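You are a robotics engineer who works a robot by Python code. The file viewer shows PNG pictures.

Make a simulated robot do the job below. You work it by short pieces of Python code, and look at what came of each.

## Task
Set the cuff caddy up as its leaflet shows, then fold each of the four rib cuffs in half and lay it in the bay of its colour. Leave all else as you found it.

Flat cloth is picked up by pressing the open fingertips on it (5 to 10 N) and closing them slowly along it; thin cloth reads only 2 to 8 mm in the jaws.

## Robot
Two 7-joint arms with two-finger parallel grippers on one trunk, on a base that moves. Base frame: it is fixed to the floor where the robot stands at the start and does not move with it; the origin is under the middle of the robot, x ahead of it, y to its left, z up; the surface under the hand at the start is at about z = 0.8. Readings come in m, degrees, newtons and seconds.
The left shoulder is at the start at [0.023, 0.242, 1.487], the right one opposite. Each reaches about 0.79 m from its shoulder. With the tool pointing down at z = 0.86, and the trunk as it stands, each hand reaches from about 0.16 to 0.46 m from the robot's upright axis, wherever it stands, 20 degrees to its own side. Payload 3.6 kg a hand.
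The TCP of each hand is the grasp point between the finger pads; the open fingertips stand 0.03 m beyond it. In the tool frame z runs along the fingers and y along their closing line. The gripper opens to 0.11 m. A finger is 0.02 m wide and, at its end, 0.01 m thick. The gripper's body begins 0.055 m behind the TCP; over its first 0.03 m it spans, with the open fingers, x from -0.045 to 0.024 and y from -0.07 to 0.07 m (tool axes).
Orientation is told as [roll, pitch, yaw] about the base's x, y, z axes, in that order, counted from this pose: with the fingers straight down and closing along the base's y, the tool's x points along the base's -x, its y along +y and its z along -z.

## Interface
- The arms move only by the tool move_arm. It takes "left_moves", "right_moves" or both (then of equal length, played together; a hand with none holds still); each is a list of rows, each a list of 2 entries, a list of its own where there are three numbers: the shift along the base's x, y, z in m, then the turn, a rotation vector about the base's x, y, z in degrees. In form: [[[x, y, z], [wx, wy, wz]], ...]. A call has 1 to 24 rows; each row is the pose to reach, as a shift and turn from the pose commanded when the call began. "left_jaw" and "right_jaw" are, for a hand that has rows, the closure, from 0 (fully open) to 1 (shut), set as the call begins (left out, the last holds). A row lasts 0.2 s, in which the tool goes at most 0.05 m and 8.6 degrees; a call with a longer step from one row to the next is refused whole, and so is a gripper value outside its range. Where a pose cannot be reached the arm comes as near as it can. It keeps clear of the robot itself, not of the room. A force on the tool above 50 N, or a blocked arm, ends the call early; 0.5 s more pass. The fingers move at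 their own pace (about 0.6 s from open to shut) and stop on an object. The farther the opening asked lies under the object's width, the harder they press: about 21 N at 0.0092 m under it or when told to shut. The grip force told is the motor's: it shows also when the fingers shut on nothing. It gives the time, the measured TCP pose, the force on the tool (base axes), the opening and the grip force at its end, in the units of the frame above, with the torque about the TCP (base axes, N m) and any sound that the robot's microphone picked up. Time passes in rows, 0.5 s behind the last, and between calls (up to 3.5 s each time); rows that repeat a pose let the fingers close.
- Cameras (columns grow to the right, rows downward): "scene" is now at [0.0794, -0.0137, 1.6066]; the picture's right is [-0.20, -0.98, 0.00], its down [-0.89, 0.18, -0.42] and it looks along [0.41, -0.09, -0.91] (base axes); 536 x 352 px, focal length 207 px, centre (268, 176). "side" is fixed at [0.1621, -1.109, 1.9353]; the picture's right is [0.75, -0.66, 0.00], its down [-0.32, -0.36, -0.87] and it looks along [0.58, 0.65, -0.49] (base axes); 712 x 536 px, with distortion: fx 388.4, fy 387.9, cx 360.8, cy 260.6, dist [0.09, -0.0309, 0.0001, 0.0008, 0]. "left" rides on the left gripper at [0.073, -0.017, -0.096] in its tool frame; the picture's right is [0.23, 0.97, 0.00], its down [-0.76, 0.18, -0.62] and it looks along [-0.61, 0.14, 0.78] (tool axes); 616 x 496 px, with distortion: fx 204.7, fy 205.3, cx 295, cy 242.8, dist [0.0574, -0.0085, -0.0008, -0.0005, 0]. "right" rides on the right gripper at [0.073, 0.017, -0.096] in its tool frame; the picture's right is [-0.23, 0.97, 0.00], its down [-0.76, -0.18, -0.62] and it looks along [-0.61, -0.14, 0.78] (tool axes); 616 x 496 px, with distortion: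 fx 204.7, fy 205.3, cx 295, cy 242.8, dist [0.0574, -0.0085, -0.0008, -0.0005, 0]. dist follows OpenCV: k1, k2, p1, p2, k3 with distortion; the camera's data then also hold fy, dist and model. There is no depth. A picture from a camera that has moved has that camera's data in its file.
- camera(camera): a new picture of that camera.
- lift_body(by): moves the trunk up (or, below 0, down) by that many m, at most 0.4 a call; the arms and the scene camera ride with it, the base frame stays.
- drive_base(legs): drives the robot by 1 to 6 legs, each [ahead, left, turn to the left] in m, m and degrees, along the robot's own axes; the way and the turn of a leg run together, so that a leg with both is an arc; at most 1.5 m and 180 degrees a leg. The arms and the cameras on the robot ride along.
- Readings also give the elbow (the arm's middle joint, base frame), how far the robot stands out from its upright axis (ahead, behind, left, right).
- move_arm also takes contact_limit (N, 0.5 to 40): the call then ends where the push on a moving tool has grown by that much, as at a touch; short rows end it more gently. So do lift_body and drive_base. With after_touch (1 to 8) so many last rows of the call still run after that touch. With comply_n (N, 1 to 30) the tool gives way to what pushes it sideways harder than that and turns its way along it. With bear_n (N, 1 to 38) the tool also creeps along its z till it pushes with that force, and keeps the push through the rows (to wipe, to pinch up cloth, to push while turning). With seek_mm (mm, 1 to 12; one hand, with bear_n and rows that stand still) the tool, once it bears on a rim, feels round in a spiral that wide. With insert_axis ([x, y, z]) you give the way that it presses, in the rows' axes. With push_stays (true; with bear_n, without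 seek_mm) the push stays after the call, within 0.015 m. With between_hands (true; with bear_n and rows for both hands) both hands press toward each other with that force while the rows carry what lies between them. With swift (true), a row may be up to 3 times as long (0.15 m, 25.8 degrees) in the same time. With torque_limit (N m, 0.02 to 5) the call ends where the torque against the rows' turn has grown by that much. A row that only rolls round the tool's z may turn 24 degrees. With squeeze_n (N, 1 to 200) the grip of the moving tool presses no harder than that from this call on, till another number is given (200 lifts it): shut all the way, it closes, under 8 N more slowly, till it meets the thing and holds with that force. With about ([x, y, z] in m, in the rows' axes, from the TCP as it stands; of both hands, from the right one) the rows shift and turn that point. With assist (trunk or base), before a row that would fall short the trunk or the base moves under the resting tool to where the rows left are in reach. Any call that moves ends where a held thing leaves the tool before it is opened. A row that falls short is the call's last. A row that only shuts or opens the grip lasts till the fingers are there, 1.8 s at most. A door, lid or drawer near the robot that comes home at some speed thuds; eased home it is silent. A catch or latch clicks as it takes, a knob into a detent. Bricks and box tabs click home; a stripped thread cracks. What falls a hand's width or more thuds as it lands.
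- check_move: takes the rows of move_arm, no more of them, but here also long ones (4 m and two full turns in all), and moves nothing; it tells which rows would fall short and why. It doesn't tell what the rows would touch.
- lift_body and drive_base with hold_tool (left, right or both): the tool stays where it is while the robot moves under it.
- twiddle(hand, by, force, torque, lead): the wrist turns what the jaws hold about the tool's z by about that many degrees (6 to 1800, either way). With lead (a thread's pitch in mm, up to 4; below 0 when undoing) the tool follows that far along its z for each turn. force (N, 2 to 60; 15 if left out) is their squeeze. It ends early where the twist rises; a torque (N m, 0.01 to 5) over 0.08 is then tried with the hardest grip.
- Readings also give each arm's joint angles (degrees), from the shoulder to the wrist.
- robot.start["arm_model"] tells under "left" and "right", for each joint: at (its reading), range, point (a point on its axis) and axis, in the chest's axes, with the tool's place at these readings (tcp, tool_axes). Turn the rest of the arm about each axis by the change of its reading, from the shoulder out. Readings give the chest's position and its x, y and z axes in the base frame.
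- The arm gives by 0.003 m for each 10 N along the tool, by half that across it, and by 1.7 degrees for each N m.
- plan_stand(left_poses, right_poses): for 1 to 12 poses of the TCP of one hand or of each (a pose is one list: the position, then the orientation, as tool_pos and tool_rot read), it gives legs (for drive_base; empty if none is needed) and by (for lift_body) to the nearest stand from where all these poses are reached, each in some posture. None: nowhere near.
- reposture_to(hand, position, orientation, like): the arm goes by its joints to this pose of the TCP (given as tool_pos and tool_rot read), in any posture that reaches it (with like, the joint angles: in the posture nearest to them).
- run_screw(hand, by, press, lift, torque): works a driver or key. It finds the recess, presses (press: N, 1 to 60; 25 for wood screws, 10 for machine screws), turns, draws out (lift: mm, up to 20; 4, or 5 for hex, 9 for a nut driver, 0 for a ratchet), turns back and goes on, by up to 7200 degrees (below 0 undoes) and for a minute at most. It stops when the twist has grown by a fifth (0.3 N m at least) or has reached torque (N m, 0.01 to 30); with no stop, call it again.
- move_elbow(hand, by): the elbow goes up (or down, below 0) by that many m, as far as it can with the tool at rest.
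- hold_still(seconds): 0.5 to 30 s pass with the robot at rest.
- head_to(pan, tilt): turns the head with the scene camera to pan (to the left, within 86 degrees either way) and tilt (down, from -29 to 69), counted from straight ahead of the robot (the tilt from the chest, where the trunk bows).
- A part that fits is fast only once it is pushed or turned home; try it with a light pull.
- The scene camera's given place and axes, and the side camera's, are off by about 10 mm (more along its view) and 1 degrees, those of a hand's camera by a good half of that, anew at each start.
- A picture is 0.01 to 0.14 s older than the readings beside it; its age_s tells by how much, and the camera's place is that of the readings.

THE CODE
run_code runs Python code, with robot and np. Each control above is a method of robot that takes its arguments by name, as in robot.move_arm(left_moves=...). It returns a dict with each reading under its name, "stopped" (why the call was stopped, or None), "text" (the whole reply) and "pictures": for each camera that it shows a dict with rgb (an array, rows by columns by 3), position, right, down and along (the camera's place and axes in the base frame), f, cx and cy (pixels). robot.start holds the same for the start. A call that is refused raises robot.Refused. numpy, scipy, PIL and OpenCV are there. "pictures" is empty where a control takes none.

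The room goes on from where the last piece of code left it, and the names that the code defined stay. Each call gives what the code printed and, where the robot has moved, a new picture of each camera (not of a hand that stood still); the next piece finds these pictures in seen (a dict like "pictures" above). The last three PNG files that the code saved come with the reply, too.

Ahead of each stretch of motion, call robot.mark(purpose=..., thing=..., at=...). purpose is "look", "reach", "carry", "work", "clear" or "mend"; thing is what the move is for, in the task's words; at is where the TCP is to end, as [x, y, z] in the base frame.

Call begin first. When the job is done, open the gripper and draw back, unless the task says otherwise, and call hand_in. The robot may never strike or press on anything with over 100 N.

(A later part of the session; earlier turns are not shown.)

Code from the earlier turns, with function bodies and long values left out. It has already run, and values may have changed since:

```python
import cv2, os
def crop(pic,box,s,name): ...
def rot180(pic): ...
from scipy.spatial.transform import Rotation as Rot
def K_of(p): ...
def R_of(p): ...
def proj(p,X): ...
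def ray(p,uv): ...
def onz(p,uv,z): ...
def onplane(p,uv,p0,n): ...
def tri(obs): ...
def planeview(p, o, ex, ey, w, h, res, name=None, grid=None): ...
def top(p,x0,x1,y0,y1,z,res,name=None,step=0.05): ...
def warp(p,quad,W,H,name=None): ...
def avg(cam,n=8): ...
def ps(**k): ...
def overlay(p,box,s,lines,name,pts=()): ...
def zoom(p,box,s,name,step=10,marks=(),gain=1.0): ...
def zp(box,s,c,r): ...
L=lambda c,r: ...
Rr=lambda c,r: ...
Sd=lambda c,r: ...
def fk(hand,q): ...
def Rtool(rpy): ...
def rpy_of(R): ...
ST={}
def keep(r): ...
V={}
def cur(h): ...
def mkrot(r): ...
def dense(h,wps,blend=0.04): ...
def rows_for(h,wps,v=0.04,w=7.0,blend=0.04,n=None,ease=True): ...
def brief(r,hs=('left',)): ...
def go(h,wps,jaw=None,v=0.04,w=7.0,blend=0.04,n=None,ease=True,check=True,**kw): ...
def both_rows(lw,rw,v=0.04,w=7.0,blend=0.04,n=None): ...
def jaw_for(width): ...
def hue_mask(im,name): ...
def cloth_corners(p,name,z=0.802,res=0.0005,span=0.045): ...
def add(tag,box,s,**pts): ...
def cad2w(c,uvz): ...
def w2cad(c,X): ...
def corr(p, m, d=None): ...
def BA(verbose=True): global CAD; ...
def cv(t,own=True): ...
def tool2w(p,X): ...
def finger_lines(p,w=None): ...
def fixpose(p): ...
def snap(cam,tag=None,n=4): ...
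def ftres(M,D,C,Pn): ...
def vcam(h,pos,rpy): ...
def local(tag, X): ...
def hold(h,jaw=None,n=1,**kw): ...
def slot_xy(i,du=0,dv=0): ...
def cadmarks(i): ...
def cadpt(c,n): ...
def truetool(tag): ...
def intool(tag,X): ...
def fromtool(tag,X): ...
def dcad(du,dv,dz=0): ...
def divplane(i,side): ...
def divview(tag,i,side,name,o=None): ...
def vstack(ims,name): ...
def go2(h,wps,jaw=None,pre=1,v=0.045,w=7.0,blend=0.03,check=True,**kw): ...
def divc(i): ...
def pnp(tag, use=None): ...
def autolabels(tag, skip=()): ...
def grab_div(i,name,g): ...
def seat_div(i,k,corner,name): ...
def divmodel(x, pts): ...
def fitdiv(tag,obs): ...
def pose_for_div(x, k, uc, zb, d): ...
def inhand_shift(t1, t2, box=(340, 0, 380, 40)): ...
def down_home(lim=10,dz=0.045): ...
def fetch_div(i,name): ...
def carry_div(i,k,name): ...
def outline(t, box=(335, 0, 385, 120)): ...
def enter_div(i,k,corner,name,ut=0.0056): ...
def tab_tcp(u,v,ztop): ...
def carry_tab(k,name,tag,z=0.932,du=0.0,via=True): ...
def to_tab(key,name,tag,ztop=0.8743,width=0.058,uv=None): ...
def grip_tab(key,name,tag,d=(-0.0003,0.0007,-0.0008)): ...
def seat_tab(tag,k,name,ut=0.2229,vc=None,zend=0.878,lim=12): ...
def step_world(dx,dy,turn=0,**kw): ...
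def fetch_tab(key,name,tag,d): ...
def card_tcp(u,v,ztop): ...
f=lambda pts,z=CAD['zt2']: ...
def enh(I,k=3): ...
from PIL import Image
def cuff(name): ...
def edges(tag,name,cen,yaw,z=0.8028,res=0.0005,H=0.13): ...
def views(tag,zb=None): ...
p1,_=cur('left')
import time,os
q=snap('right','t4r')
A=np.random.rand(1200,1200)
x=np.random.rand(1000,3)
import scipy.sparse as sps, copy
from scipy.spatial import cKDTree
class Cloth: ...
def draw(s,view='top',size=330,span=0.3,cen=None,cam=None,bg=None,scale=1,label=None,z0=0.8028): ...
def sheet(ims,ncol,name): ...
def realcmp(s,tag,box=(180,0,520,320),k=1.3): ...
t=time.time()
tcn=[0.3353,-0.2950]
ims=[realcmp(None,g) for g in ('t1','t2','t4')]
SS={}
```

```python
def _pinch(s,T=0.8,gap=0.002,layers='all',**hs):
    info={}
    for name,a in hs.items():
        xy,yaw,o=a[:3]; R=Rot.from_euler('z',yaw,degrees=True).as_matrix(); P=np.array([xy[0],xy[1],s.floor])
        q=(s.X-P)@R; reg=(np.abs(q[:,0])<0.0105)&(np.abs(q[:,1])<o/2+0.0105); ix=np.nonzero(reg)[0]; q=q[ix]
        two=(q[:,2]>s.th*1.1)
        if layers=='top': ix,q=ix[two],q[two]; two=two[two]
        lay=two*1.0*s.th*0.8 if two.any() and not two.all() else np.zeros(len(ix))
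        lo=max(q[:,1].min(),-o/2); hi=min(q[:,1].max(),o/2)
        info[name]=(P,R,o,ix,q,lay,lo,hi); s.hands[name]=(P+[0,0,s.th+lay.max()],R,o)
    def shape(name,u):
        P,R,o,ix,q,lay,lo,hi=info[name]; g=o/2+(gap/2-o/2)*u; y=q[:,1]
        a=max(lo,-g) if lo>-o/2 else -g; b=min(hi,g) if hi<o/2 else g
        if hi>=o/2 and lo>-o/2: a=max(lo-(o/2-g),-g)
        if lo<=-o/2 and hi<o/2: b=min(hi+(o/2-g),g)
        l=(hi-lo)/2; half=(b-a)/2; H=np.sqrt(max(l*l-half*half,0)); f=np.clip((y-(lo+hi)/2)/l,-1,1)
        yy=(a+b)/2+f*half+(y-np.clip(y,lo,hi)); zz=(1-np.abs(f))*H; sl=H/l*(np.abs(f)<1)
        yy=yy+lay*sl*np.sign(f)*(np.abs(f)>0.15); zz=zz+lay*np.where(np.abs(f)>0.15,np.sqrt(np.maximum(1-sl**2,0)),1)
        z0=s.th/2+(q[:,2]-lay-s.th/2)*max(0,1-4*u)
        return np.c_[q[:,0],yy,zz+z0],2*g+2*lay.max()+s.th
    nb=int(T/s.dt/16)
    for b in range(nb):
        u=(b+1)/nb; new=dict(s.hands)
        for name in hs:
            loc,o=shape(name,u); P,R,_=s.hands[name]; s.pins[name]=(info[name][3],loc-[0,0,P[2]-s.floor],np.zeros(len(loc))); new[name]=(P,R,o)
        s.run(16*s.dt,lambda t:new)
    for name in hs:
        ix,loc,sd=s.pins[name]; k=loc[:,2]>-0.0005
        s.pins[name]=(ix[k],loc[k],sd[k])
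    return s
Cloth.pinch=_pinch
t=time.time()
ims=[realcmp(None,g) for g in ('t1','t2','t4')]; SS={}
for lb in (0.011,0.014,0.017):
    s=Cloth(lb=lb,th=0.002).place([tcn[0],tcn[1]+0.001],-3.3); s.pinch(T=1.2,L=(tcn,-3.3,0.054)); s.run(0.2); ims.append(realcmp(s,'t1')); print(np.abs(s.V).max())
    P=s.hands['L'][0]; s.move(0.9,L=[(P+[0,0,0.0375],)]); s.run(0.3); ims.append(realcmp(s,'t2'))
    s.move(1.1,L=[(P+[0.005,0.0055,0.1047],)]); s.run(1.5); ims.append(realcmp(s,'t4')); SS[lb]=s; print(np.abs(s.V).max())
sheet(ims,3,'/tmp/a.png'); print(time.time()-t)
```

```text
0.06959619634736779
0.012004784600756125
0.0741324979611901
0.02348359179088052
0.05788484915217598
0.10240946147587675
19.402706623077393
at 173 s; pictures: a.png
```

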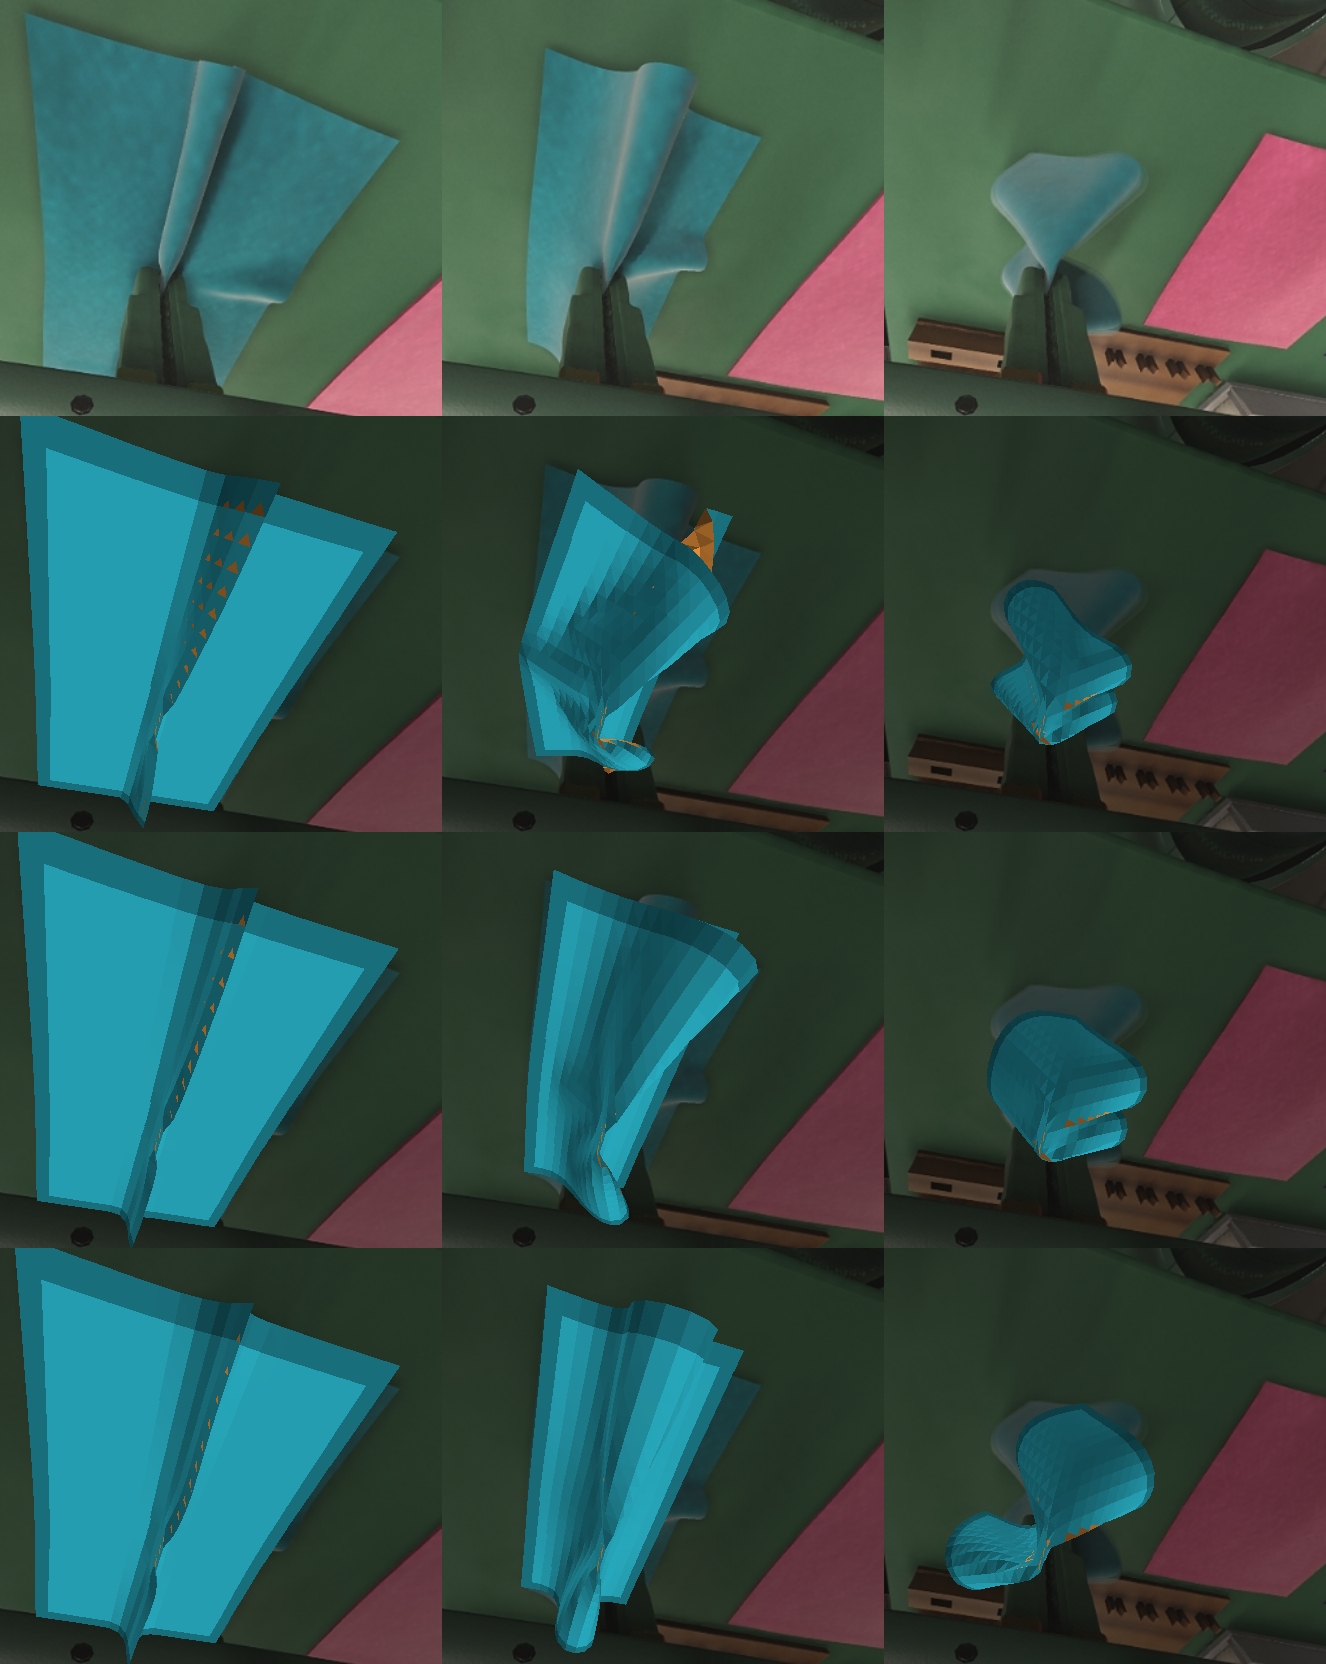

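```python
def score(s):
    Y=s.X.reshape(s.N,s.N,3); e=np.linalg.norm((Y-Y[:,::-1])[...,:2],axis=2)
    return 'c %.0f %.0f mean %.0f h %.0f  %dx%d'%(e[0,0]*1e3,e[-1,0]*1e3,e.mean()*1e3,(s.X[:,2].max()-s.floor)*1e3,np.ptp(s.X[:,0])*1e3,np.ptp(s.X[:,1])*1e3)
t=time.time(); ims=[]; FB={}
for H,roll in ((0.035,0),(0.06,0),(0.085,0),(0.05,50)):
    s=Cloth(lb=0.017,th=0.002,mu=0.8,mus=0.6); s.pinch(T=0.6,L=([0,-0.075],0,0.03)); ims.append(draw(s,'iso',cen=[0,0,0],span=0.26,label='H %.3f roll %d'%(H,roll)))
    P=s.hands['L'][0]; y0=P[1]; y1=0.078
    a=np.linspace(0,np.pi,11)[1:]; wps=[([0,y0+(y1-y0)*(1-np.cos(u))/2,0.002+H*np.sin(u)+0.008*u/np.pi],[roll*u/np.pi,0,0]) for u in a]
    s.move(1.1,L=wps[:5]); ims.append(draw(s,'iso',cen=[0,0,0],span=0.26))
    s.move(1.1,L=wps[5:]); ims.append(draw(s,'top',cen=[0,0,0],span=0.26))
    s.release('L'); s.away('L'); s.run(0.3); ims.append(draw(s,'top',cen=[0,0,0],span=0.26,label=score(s))); FB[H,roll]=s
sheet(ims,4,'/tmp/a.png'); print(time.time()-t)
```

```text
18.01746392250061
at 173 s; pictures: a.png
```

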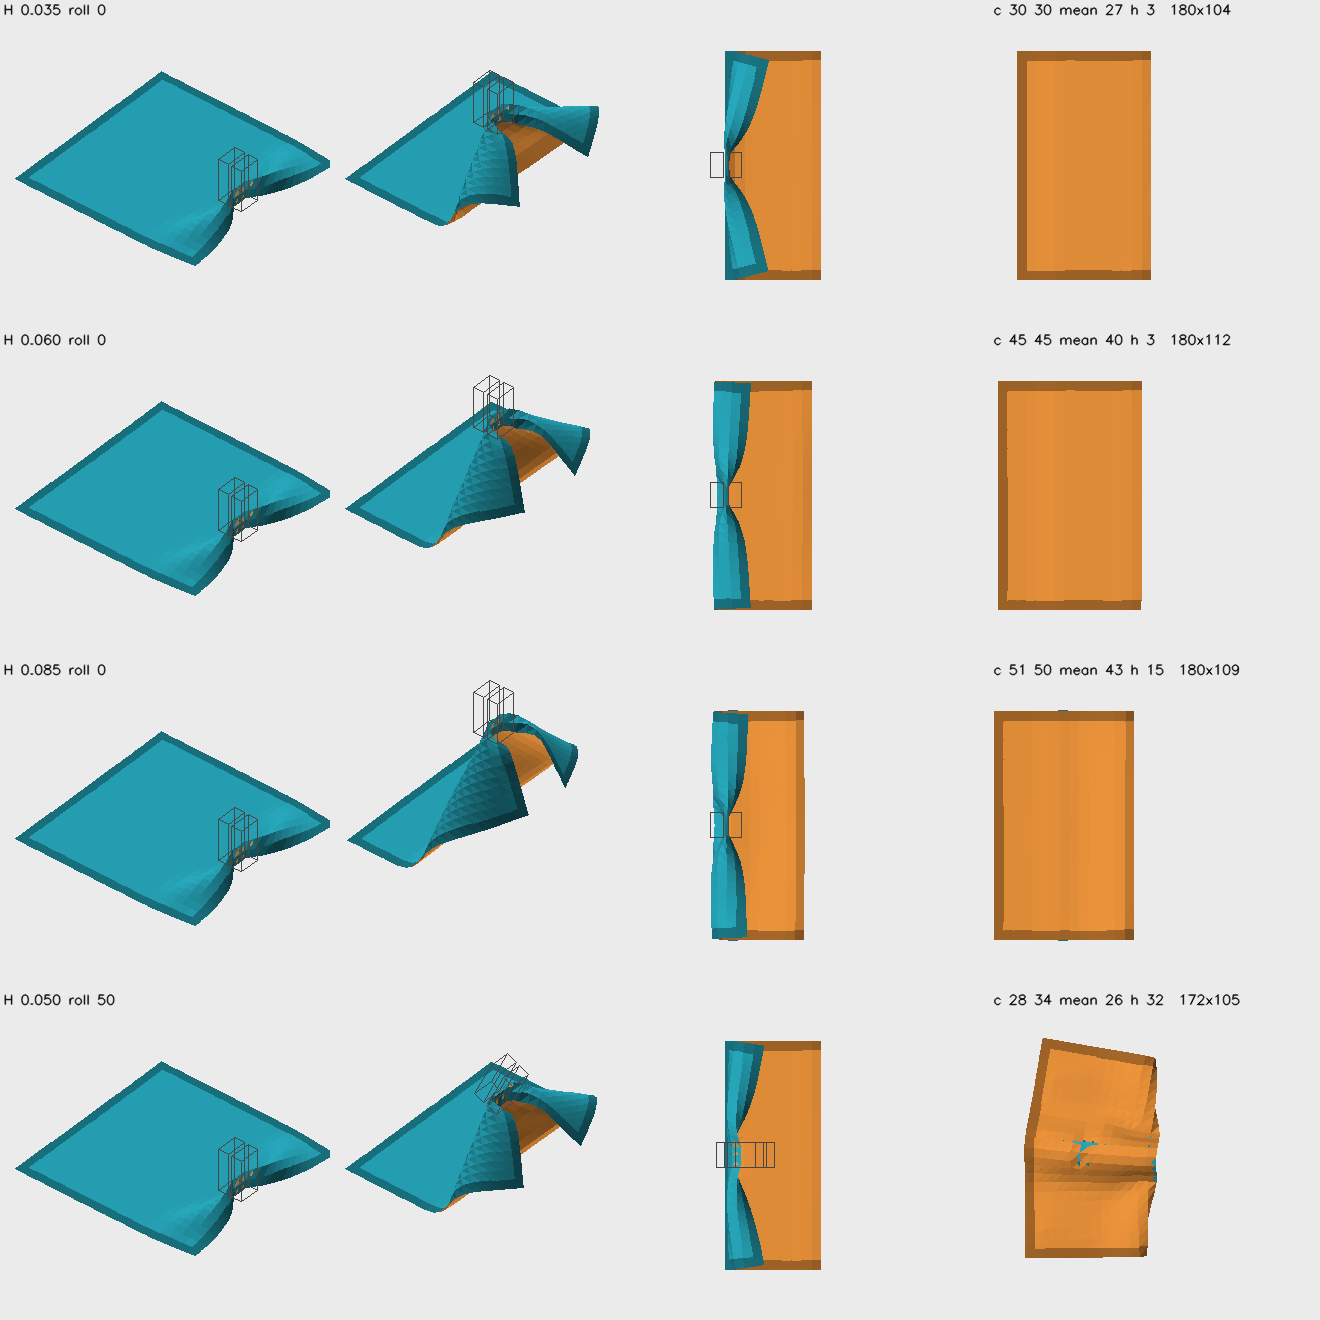

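```python
q=snap('left','t5',n=2); s_=snap('scene','t5s',n=3); d_=snap('side','t5d',n=6)
BX={'t5':(235,95,405,285),'t5s':(318,250,412,352),'t5d':(188,425,256,501)}
def cropk(tag,im=None,H=720):
    b=BX[tag]; k=H/(b[3]-b[1]); im=V[tag]['rgb'].astype(np.uint8)
    M=np.array([[k,0,-b[0]*k],[0,k,-b[1]*k]]); return cv2.warpAffine(im,M,(int(H*0.9),H),flags=cv2.INTER_CUBIC),b,k
ims=[]
for tg in BX:
    im,b,k=cropk(tg); im=np.clip((im/255.)**0.8*280,0,255).astype(np.uint8)
    for x in range(b[0]-b[0]%10+10,b[2],10): cv2.putText(im,str(x),(int((x-b[0])*k)-10,12),cv2.FONT_HERSHEY_SIMPLEX,0.35,(255,255,0),1); cv2.line(im,(int((x-b[0])*k),14),(int((x-b[0])*k),22),(255,255,0))
    for y in range(b[1]-b[1]%10+10,b[3],10): cv2.putText(im,str(y),(0,int((y-b[1])*k)+4),cv2.FONT_HERSHEY_SIMPLEX,0.35,(255,255,0),1); cv2.line(im,(24,int((y-b[1])*k)),(32,int((y-b[1])*k)),(255,255,0))
    ims.append(im)
sheet(ims,3,'/tmp/a.png'); print(ST['left_tool_pos'])
```

```text
[0.3400675576131674, -0.2894140933853763, 0.9398981325278483]
at 173 s; pictures: a.png
```

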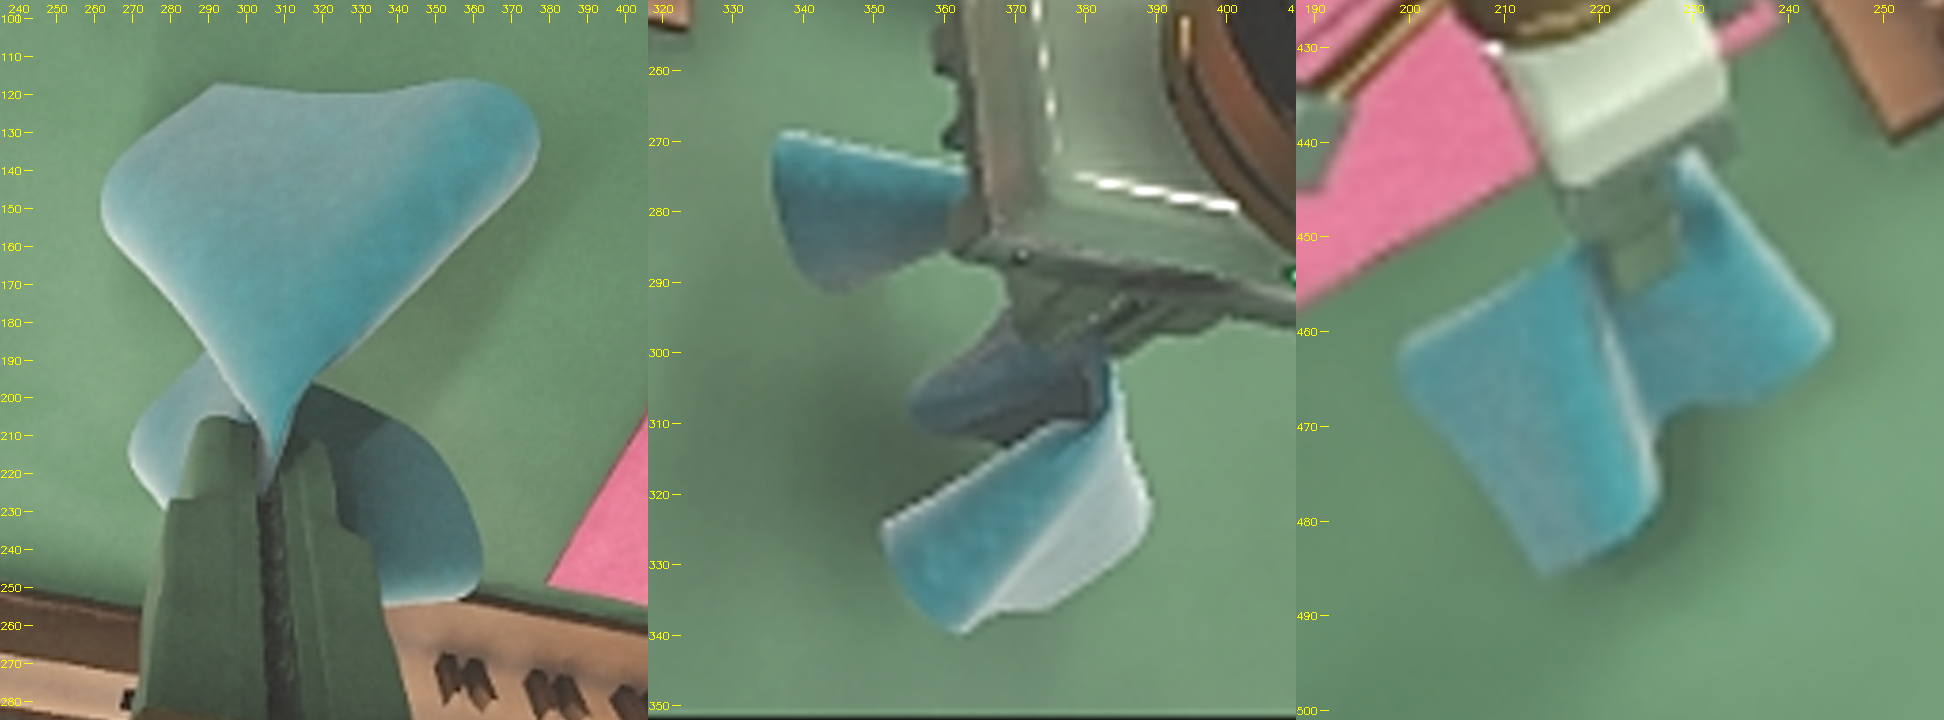

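```python
CL,CS,CD=cv('t5',False),cv('t5s',False),cv('t5d',False)
tip=np.array(ST['left_tool_pos'])+[0,0,-0.03]
for nm,ob in {'near lobe':[(CL,(368,124)),(CS,(357,332)),(CD,(199,462))],'NR corner':[(CL,(292,117)),(CS,(374,336)),(CD,(214,485.5))],'R near lobe':[(CL,(262,150)),(CS,(389,322)),(CD,(226,478))],'R far lobe':[(CL,(269,214)),(CD,(245,460))],'far lobe':[(CL,(360,250)),(CS,(337,274))],'left mid':[(CL,(340,203)),(CS,(355,308))]}.items():
    X,e=tri([(a,np.array(b,float)) for a,b in ob]); print(nm,np.round(X-tip,4),np.round(np.linalg.norm(X-tip-[0,0,0.02]),4),e)
def vid(s,u,v): return int(np.argmin(np.abs(s.uv-[u,v]).sum(1)))
def guide(s,T,G,k=400):
    nb=int(T/0.008)
    for b in range(nb):
        w=min(1,(b+1)/nb*2)
        for (u,v),tg in G.items():
            i=vid(s,u,v); ix=np.nonzero(np.abs(s.uv-s.uv[i]).max(1)<0.016)[0]
            s.V[ix]+=0.008*(w*k*(tg-s.X[i])-20*s.V[i])
        s.run(0.008)
    return s
def cmp3(s,H=330):
    out=[]
    for tg in BX:
        im,b,k=cropk(tg,H=H); cam=dict(cv(tg,False)); 
        f=lambda P:(proj(cam,P)-[b[0],b[1]])*k
        out.append(draw2(s,cam,f,(im*0.75).astype(np.uint8)))
    return np.hstack(out)
def draw2(s,cam,f,img,z0=0.8045):
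    X=s.X+[0,0,z0]; tr=X[s.T]; nn=np.cross(tr[:,1]-tr[:,0],tr[:,2]-tr[:,0]); nn/=np.linalg.norm(nn,axis=1,keepdims=True)+1e-15
    d=tr.mean(1)-cam['position']; fa=(nn*d).sum(1)<0; sh=0.45+0.55*np.abs(nn@[0.3,0.4,0.87]); col=np.where(fa[:,None],[230,230,90],[240,120,60])*sh[:,None]; col[(np.abs(s.tuv).max(1)>s.L/2-s.h)]*=0.6
    pl=f(X)[s.T]; o=img.copy()
    for k in np.argsort(np.linalg.norm(d,axis=1))[::-1]: cv2.fillConvexPoly(o,np.round(pl[k]*16).astype(np.int32),[int(v) for v in col[k]],cv2.LINE_8,4)
    return (0.55*o+0.45*img).astype(np.uint8)
```

```text
near lobe [-0.0597  0.0344 -0.0233] 0.0813 [array([3.6, 4.6]), array([1.2, 3.1]), array([1. , 0.2])]
NR corner [-0.0494 -0.015  -0.0834] 0.1156 [array([1.4, 0.3]), array([0.5, 0.3]), array([0.2, 0.1])]
R near lobe [-0.0242 -0.0365 -0.0582] 0.0897 [array([1.2, 1.7]), array([ 0. , -2.4]), array([-1.5,  1.5])]
R far lobe [ 0.0408 -0.0243 -0.0591] 0.0923 [array([1.3, 4.6]), array([-0.8,  1.8])]
far lobe [ 0.0302  0.0611 -0.0156] 0.0769 [array([ 1.1, -1.5]), array([ 0.4, -0.8])]
left mid [-0.0154  0.0317 -0.0202] 0.0535 [array([ 5.3, -8.5]), array([ 1.3, -4.4])]
at 173 s; pictures: none, as the robot has not moved
```

```python
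t=time.time(); rows_=[]; HS={}
for lb,shear in ((0.014,0.5),(0.016,0.5),(0.0185,0.5)):
    s=Cloth(lb=lb,th=0.002,mu=0.8,mus=0.6,shear=shear).place([tip[0],tip[1]+0.002],-3.3); s.pinch(T=0.6,L=(tip[:2],-3.3,0.054))
    P=s.hands['L'][0].copy(); s.floor=-0.2
    top_=np.array([tip[0],tip[1],tip[2]-0.8045+0.002]); dz=top_-P; s.X+=dz; s.hands['L']=(top_,)+s.hands['L'][1:]; s.floor=0
    G={(-0.09,0):top_+[-0.06,0.036,-0.025],(0.09,0):top_+[0.032,0.064,-0.02],(0,0.09):top_+[-0.005,0.028,-0.058],(-0.015,-0.09):top_+[-0.024,-0.036,-0.055],(0.03,-0.09):top_+[0.04,-0.024,-0.058],(-0.09,-0.09):top_+[-0.049,-0.015,-0.083]}
    s.drag=15; guide(s,1.0,G); a=cmp3(s); s.drag=5; s.run(1.5); s.drag=1.5; s.run(0.5); HS[lb]=s
    rows_.append(np.hstack([a,cmp3(s)]))
Image.fromarray(np.vstack(rows_)).save('/tmp/a.png'); print(time.time()-t)
```

```text
14.925653219223022
at 173 s; pictures: a.png
```

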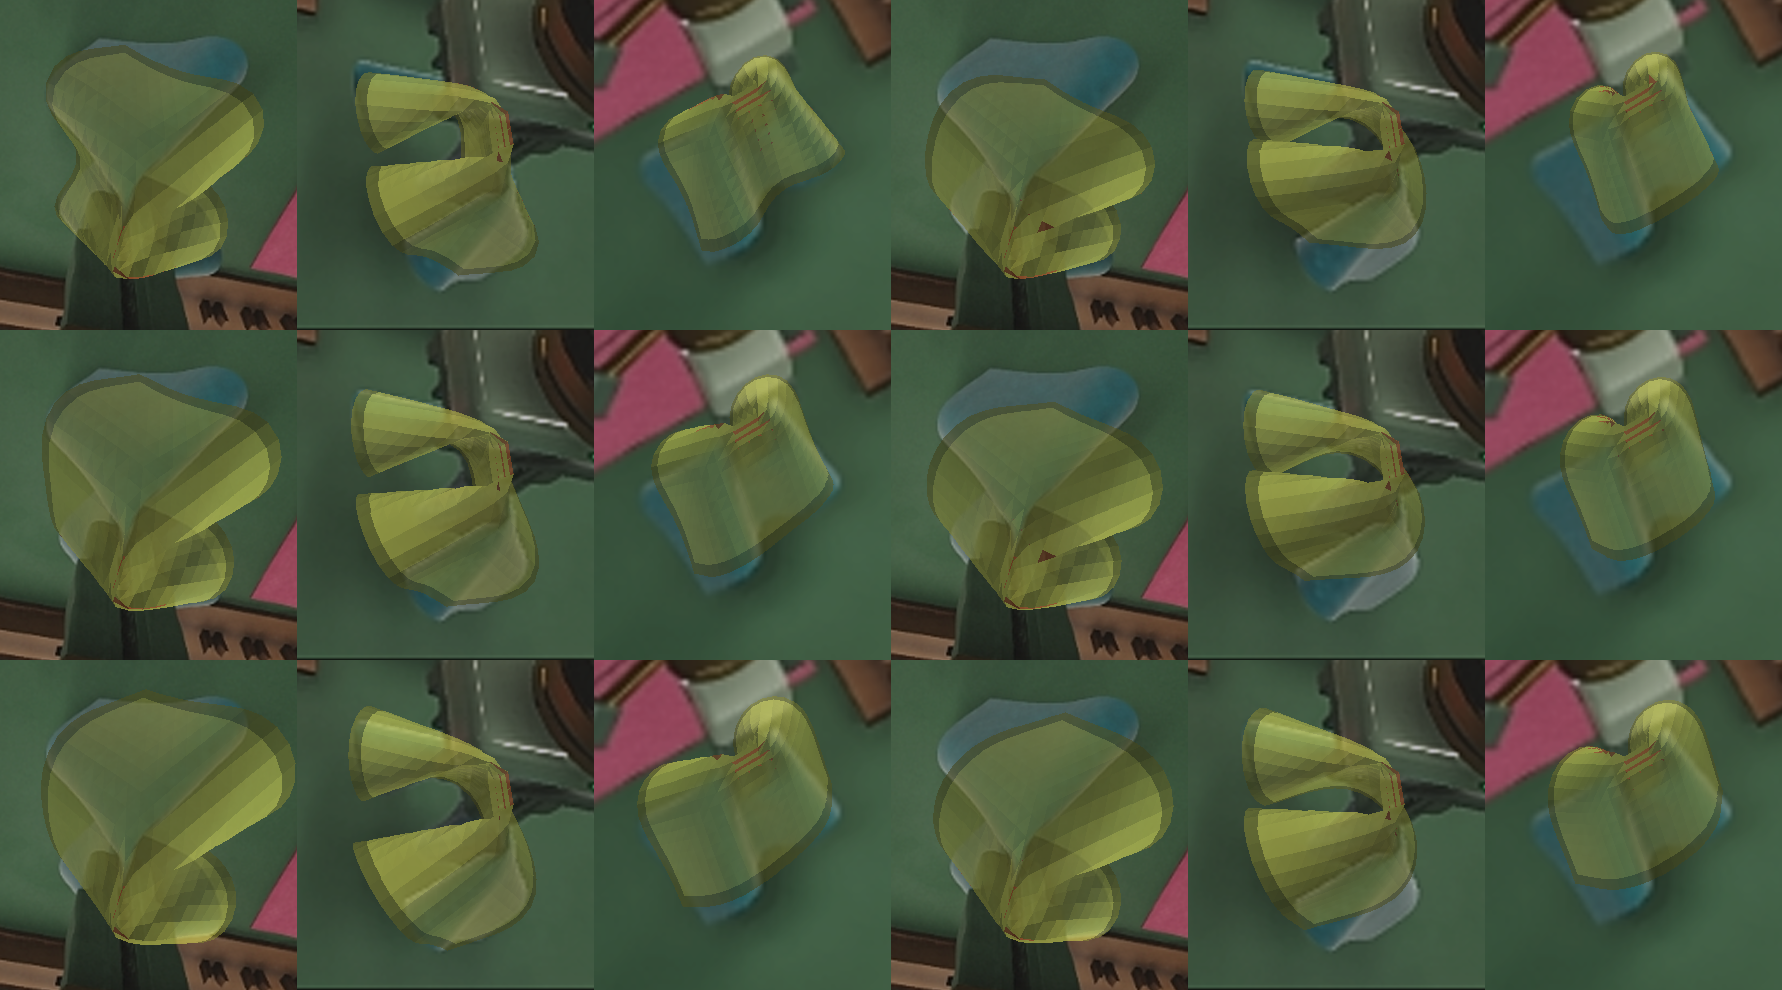

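```python
t=time.time(); rows_=[]; HG={}
for lb,shear,o,cs in ((0.011,0.5,0.04,11),(0.0125,0.5,0.04,11),(0.014,0.5,0.032,11),(0.0125,1.0,0.03,14)):
    s=Cloth(lb=lb,th=0.002,mu=0.8,mus=0.6,shear=shear,cs=cs,dt=2.5e-4 if cs<12 else 2e-4).place([tip[0],tip[1]+0.002],-3.3); s.pinch(T=0.5,L=(tip[:2],-3.3,o))
    P=s.hands['L'][0].copy()
    top_=np.array([tip[0],tip[1],tip[2]-0.8045+0.002]); dz=top_-P; s.X+=dz; s.hands['L']=(top_,)+s.hands['L'][1:]
    G={(-0.09,0):top_+[-0.06,0.036,-0.028],(0.09,0):top_+[0.032,0.064,-0.024],(0,0.09):top_+[-0.002,0.045,-0.055],(-0.06,0.09):top_+[-0.018,0.005,-0.085],(0.06,0.09):top_+[0.015,0.005,-0.085],(-0.03,-0.09):top_+[-0.024,-0.036,-0.062],(0.015,-0.09):top_+[0.0,-0.008,-0.072],(0.06,-0.09):top_+[0.04,-0.024,-0.065],(-0.09,-0.09):top_+[-0.049,-0.015,-0.086]}
    s.drag=15; guide(s,1.0,G); a=cmp3(s); g0=s.copy(); s.drag=5; s.run(1.5); s.drag=1.5; g0.drag=1.5; s.run(0.3); HG[lb,o]=(g0,s)
    rows_.append(np.hstack([a,cmp3(s)]))
Image.fromarray(np.vstack(rows_)).save('/tmp/a.png'); print(time.time()-t)
```

```text
20.362284183502197
at 173 s; pictures: a.png
```

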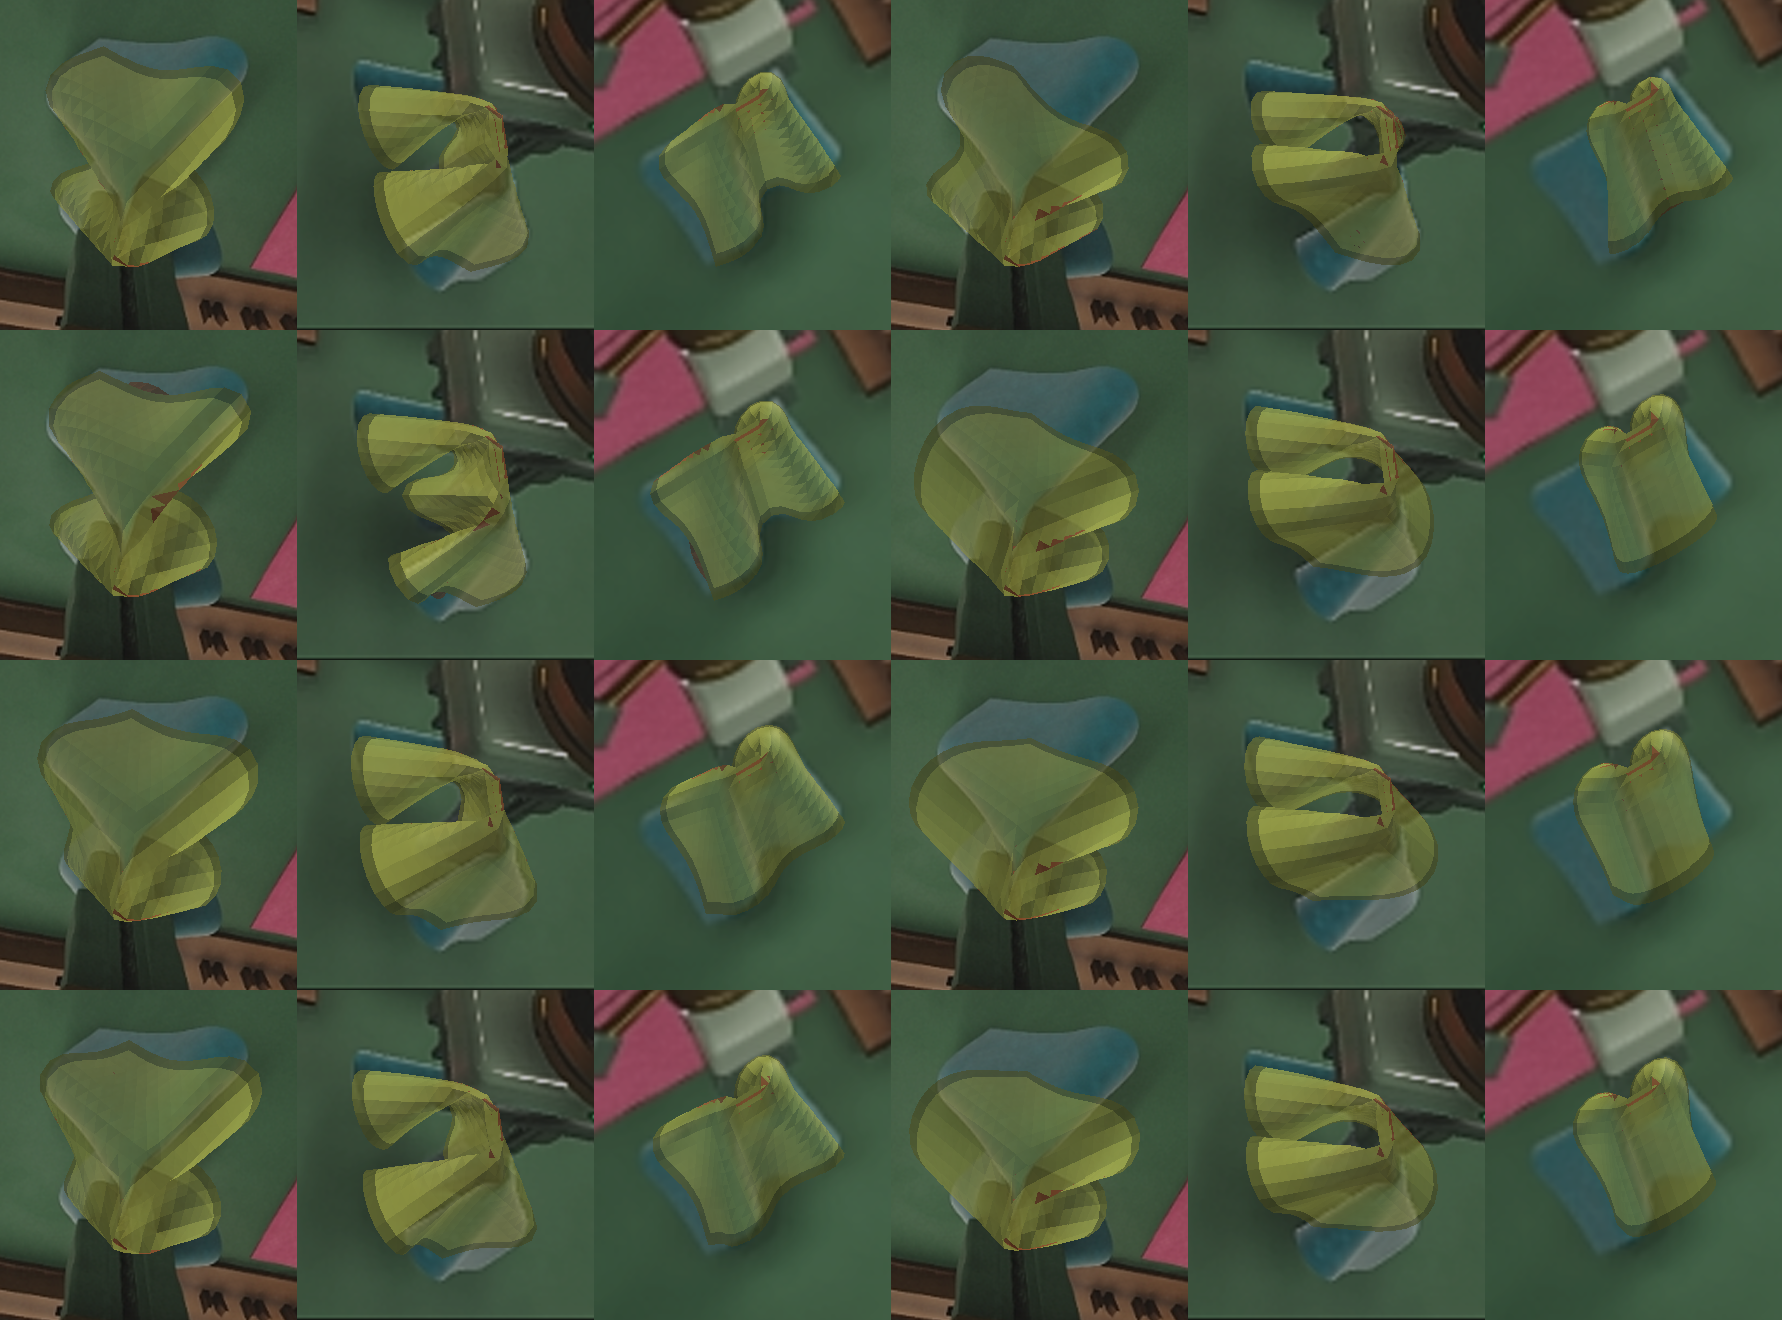

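```python
class Cloth2(Cloth):
    """triangle mesh, edge springs, hinge bending"""
    def __init__(s,alt=False,kd=1.0,**k):
        super().__init__(**k); N,I,h=s.N,s.I,s.h
        a,b,c_,d=I[:-1,:-1].ravel(),I[1:,:-1].ravel(),I[1:,1:].ravel(),I[:-1,1:].ravel()
        fl=((np.add.outer(np.arange(N-1),np.arange(N-1))%2).ravel()>0)&alt
        s.T=np.r_[np.where(fl[:,None],np.c_[a,b,d],np.c_[a,b,c_]),np.where(fl[:,None],np.c_[b,c_,d],np.c_[a,c_,d])]; s.tuv=s.uv[s.T].mean(1)
        ed={}
        for f,tt in enumerate(s.T):
            for j in range(3): ed.setdefault(tuple(sorted((tt[j],tt[(j+1)%3]))),[]).append((f,tt[j],tt[(j+1)%3],tt[(j+2)%3]))
        E=np.array(list(ed)); m=len(E); s.l0=np.linalg.norm(s.uv[E[:,0]]-s.uv[E[:,1]],axis=1)
        s.G=sps.csr_matrix((np.tile([1.,-1.],m),E.ravel(),np.arange(0,2*m+1,2)),shape=(m,s.n)); s.GT=s.G.T.tocsr(); s.ke=s.ks*np.where(s.l0>1.2*h,kd*0.5,1)
        H=np.array([(v[0][1],v[0][2],v[0][3],v[1][3],v[0][0],v[1][0]) for v in ed.values() if len(v)==2]); s.H=H
        x0,x1,x2,x3=[s.uv[H[:,j]] for j in range(4)]; e=x1-x0; le=np.linalg.norm(e,axis=1); hh=h*h/le
        t2=((x2-x0)*e).sum(1)/le**2; t3=((x3-x0)*e).sum(1)/le**2; m=len(H); r=np.arange(m)
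        W1=sps.csr_matrix((np.r_[1/hh,-(1-t2)/hh,-t2/hh],(np.r_[H[:,2],H[:,0],H[:,1]],np.r_[r,r,r])),shape=(s.n,m))
        W2=sps.csr_matrix((np.r_[1/hh,-(1-t3)/hh,-t3/hh],(np.r_[H[:,3],H[:,0],H[:,1]],np.r_[r,r,r])),shape=(s.n,m))
        s.W=sps.hstack([W1,W2]).tocsr(); s.kb=9.81*k.get('lb',0.017)**3/h**2*le**2/h**2; s.th0=np.zeros(m)
    def bend(s,X):
        a=X[s.T[:,0]]; nn=np.cross(X[s.T[:,1]]-a,X[s.T[:,2]]-a); nn/=np.sqrt(np.einsum('ij,ij->i',nn,nn))[:,None]
        n1,n2=nn[s.H[:,4]],nn[s.H[:,5]]; e=X[s.H[:,1]]-X[s.H[:,0]]; e/=np.sqrt(np.einsum('ij,ij->i',e,e))[:,None]
        th=np.arctan2(np.einsum('ij,ij->i',np.cross(n1,n2),e),np.einsum('ij,ij->i',n1,n2)); th=th+2*np.pi*np.round((s.th0-th)/(2*np.pi)); s.th0=th
        M=(s.kb*th)[:,None]; return s.W@np.concatenate([M*n1,M*n2])
    def run(s,T,traj=None,K=None):
        dt=s.dt; K=K or int(round(0.004/dt)); h=s.h; im=(1/s.m)[:,None]; kc=0.05/2.5e-4**2; dot=lambda x,y:np.einsum('ij,ij->i',x,y)
        nb=max(1,int(round(T/dt/K)))
        for b in range(nb):
            s.contacts(); cols=[]; pi=[]; pv=[]
            new=traj((b+1)/nb*T) if traj else s.hands; free=np.ones(s.n,bool)
            for name,(ix,loc,side) in s.pins.items():
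                P,R,o=new[name]; pi.append(ix); pv.append((P+loc@R.T-s.X[ix])/(K*dt)); free[ix]=False
            for name,(P,R,o) in new.items():
                P0,Ra,o0=s.hands.get(name,(P,R,o))
                for sg in (-1,1):
                    c1=P+R@[0,sg*(o/2+0.005),0.04]; c0=P0+Ra@[0,sg*(o0/2+0.005),0.04]
                    cols.append((c0,R,np.array([0.01,0.005,0.04]),(c1-c0)/(K*dt),1.0))
            cols+=[(P,R,hf,np.zeros(3),s.mu*0.8) for P,R,hf in s.boxes]; act=[]
            for P,R,hf,vel,mu in cols:
                idx=np.nonzero((np.abs((s.X-P)@R)<hf+s.th/2+0.003).all(1)&free)[0]
                if len(idx): act.append((P,R,hf,vel,mu,idx))
            if pi: pi=np.concatenate(pi); pv=np.concatenate(pv)
            for k in range(K):
                X,Vv=s.X,s.V
                if k%4==0:
                    Fb=s.bend(X+Vv*(2*dt+6e-4)); vn=dot(Vv,s.nrm); Fb-=((vn*(s.drag+3*np.abs(vn)))[:,None]*s.nrm+0.5*Vv)*s.m[:,None]; Fb[:,2]-=9.81*s.m
                e=s.G@(X+Vv*(0.25*dt)); l=np.sqrt(dot(e,e)); F=Fb-s.GT@(e*(s.ke*(1-s.l0/l))[:,None])
                if s.J is not None:
                    rx=s.J@X; rv=s.J@Vv; vn=dot(rv,s.cn); pen=s.th-dot(rx,s.cn)
                    fn=np.maximum(kc*pen-320*vn,0)*(pen>0)
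                    vt=rv-vn[:,None]*s.cn; cf=s.cf-kc*0.5*dt*vt; cf-=dot(cf,s.cn)[:,None]*s.cn
                    cf*=np.minimum(1,s.mus*fn/(np.sqrt(dot(cf,cf))+1e-12))[:,None]; s.cf=cf
                    F+=s.JT@(fn[:,None]*s.cn+cf)
                Vv+=dt*F*im
                for P,R,hf,vel,mu,idx in act: s.collide(P+vel*k*dt,R,hf,vel,mu,idx)
                dv=np.maximum((s.floor+s.th/2-X[:,2])/dt-Vv[:,2],0); Vv[:,2]+=dv
                Vv[:,:2]*=np.maximum(0,1-s.mu*dv/(np.hypot(Vv[:,0],Vv[:,1])+1e-12))[:,None]
                if len(pi): Vv[pi]=pv
                X+=dt*Vv
            if s.J is not None: s.fr[s.key]=s.cf
            s.hands=dict(new)
        s.t+=T; return s
t=time.time(); ims=[realcmp(None,g) for g in ('t1','t2','t4')]; S2={}
for N,lb,alt in ((19,0.011,True),(19,0.014,True),(19,0.0125,False)):
    s=Cloth2(N=N,lb=lb,alt=alt,th=0.002,mu=0.8,mus=0.6,cs=20,dt=2e-4).place([tcn[0],tcn[1]+0.001],-3.3); s.pinch(T=1.0,gap=0.003,L=(tcn,-3.3,0.052)); s.run(0.2); ims.append(realcmp(s,'t1')); print(np.abs(s.V).max())
    P=s.hands['L'][0]; s.move(0.9,L=[(P+[0,0,0.0375],)]); s.run(0.3); ims.append(realcmp(s,'t2'))
    s.move(1.1,L=[(P+[0.005,0.0055,0.1047],)]); s.run(1.5); ims.append(realcmp(s,'t4')); S2[lb]=s; print(np.abs(s.V).max())
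sheet(ims,3,'/tmp/a.png'); print(time.time()-t)
```

```text
0.12614451298606846
0.029766170136846397
0.14385456081340825
0.06874704683915274
0.19039104835726003
0.04182235635294948
17.100637197494507
at 173 s; pictures: a.png
```

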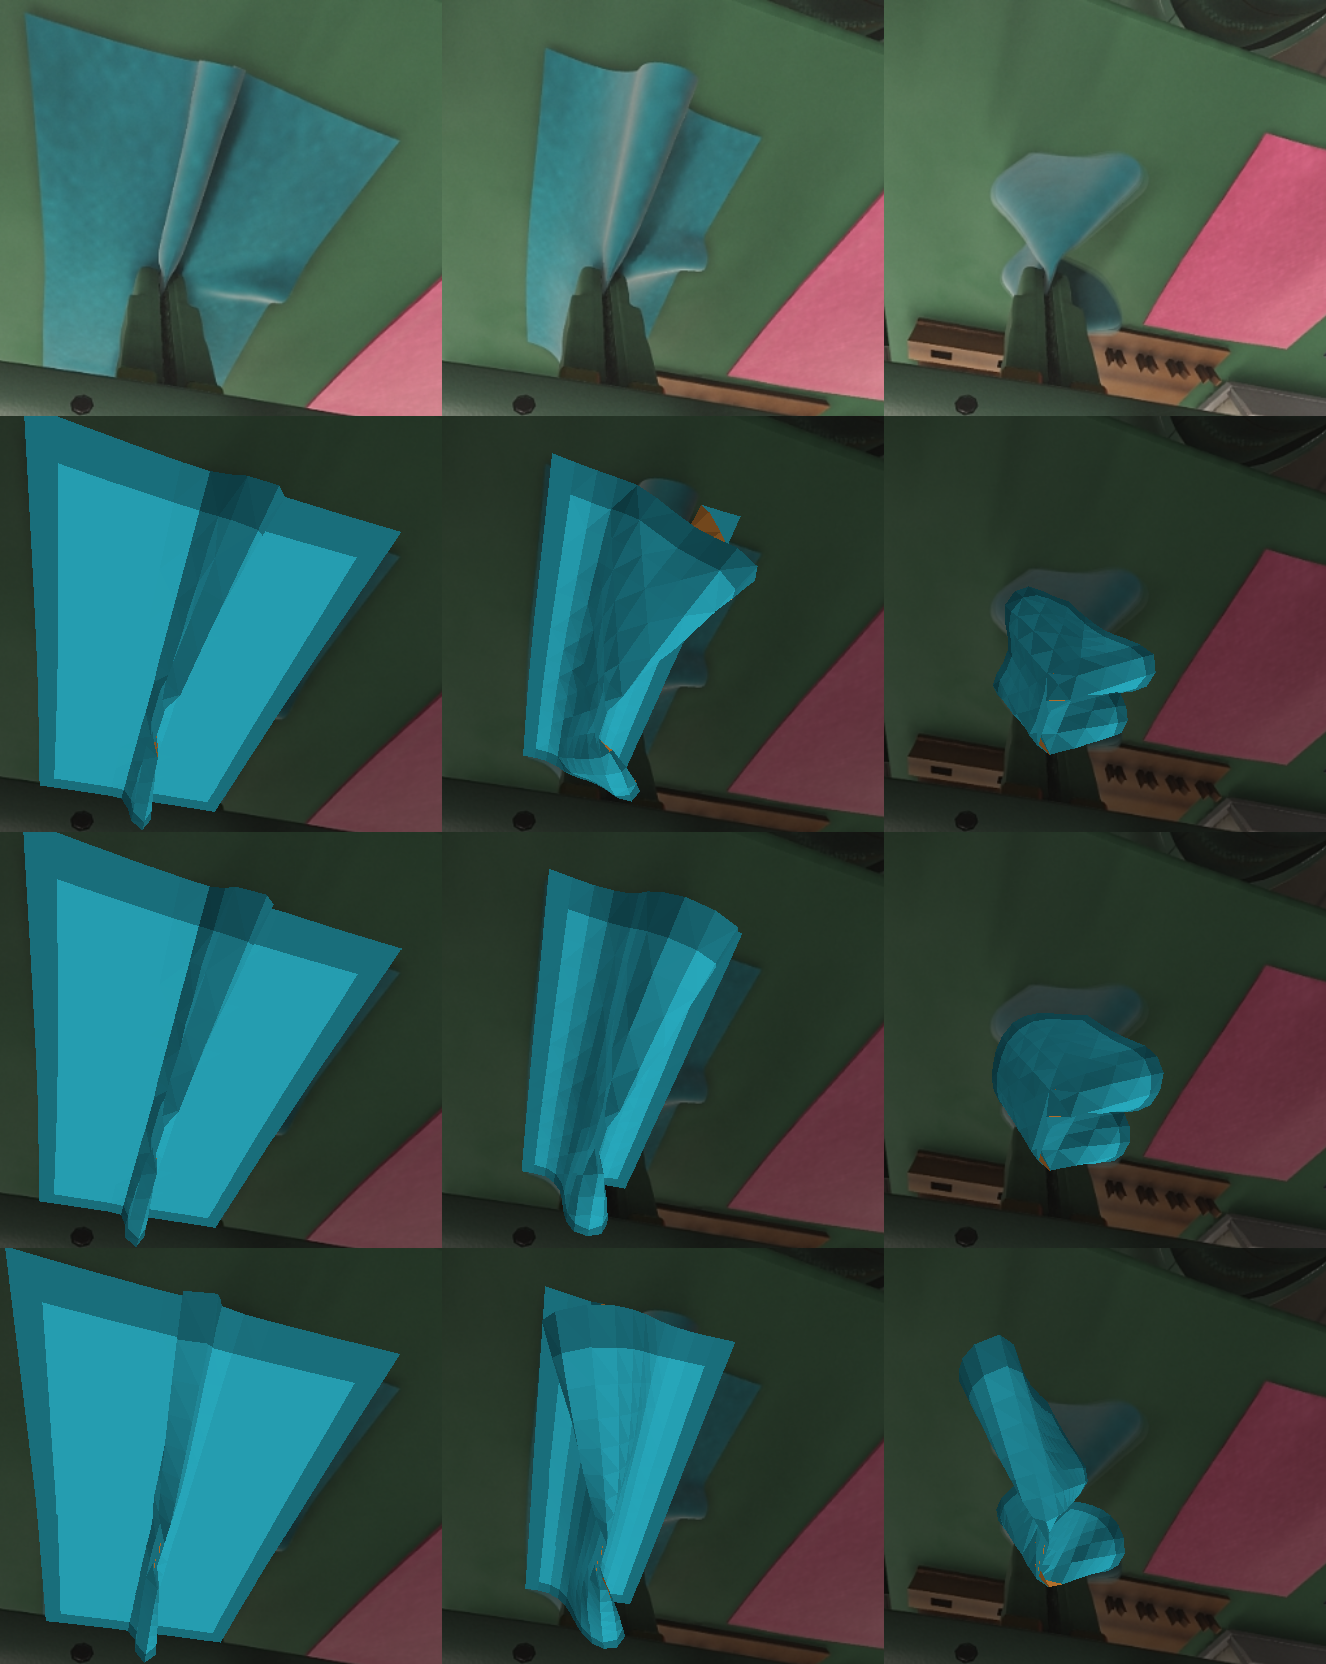

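```python
def hang(s,o=0.04,T=1.0):
    s.place([tip[0],tip[1]+0.002],-3.3); s.pinch(T=0.4,gap=0.003,L=(tip[:2],-3.3,o))
    P=s.hands['L'][0].copy(); top_=np.array([tip[0],tip[1],tip[2]-0.8045+0.002]); s.X+=top_-P; s.hands['L']=(top_,)+s.hands['L'][1:]
    G={(-0.09,0):top_+[-0.06,0.036,-0.028],(0.09,0):top_+[0.032,0.064,-0.024],(0,0.09):top_+[-0.004,0.045,-0.055],(-0.06,0.09):top_+[-0.026,0.008,-0.085],(0.06,0.09):top_+[0.015,0.008,-0.085],(-0.03,-0.09):top_+[-0.024,-0.036,-0.062],(0.015,-0.09):top_+[0.0,-0.008,-0.072],(0.06,-0.09):top_+[0.04,-0.024,-0.065],(-0.09,-0.09):top_+[-0.049,-0.015,-0.086]}
    # first pull the left half out, then bring the lobes in
    s.drag=15; G0={k:v for k,v in G.items()}; G0[(0,0.09)]=top_+[0,0.075,-0.02]; G0[(-0.09,0)]=top_+[-0.085,0.01,0.0]; G0[(0.09,0)]=top_+[0.085,0.01,0.0]
    guide(s,0.5,G0); guide(s,T,G); s.drag=1.5; s.V[:]=0; return s
t=time.time()
H1=hang(Cloth2(N=19,lb=0.0125,alt=True,th=0.002,mu=0.9,mus=0.6,cs=20,dt=2e-4)); H2=hang(Cloth2(N=19,lb=0.0125,alt=False,th=0.002,mu=0.9,mus=0.6,cs=20,dt=2e-4)); H3=hang(Cloth(lb=0.014,th=0.002,mu=0.9,mus=0.6,shear=0.5))
rows_=[]
for H_ in (H1,H2,H3):
    s=H_.copy(); s.drag=5; s.run(1.0); rows_.append(np.hstack([cmp3(H_),cmp3(s)]))
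Image.fromarray(np.vstack(rows_)).save('/tmp/a.png'); print(time.time()-t)
def lay(H_,path,T=1.2):
    s=H_.copy(); P=s.hands['L'][0].copy(); s.move(T,L=[(np.r_[P[:2]+p[:2],p[2]],) for p in np.array(path)]); a=draw(s,'top',size=220,span=0.24)
    s.release('L',o=0.05); s.away('L',T=0.3); s.run(0.3); return s,np.hstack([a,draw(s,'top',size=220,span=0.24,label=score(s)[:22])])
paths={'down':[(0,0,0.004)],'+y':[(0,0.0,0.08),(0,0.11,0.006)],'-y':[(0,0,0.08),(0,-0.11,0.006)],'+x':[(0,0,0.08),(0.1,0,0.006)],'-x':[(0,0,0.08),(-0.1,0,0.006)]}
ims=[]
for k,p in paths.items():
    for H_ in (H1,H2,H3): ims.append(lay(H_,p)[1])
sheet(ims,3,'/tmp/b.png'); print(time.time()-t)
```

```text
11.21142840385437
49.247363567352295
at 173 s; pictures: a.png, b.png
```

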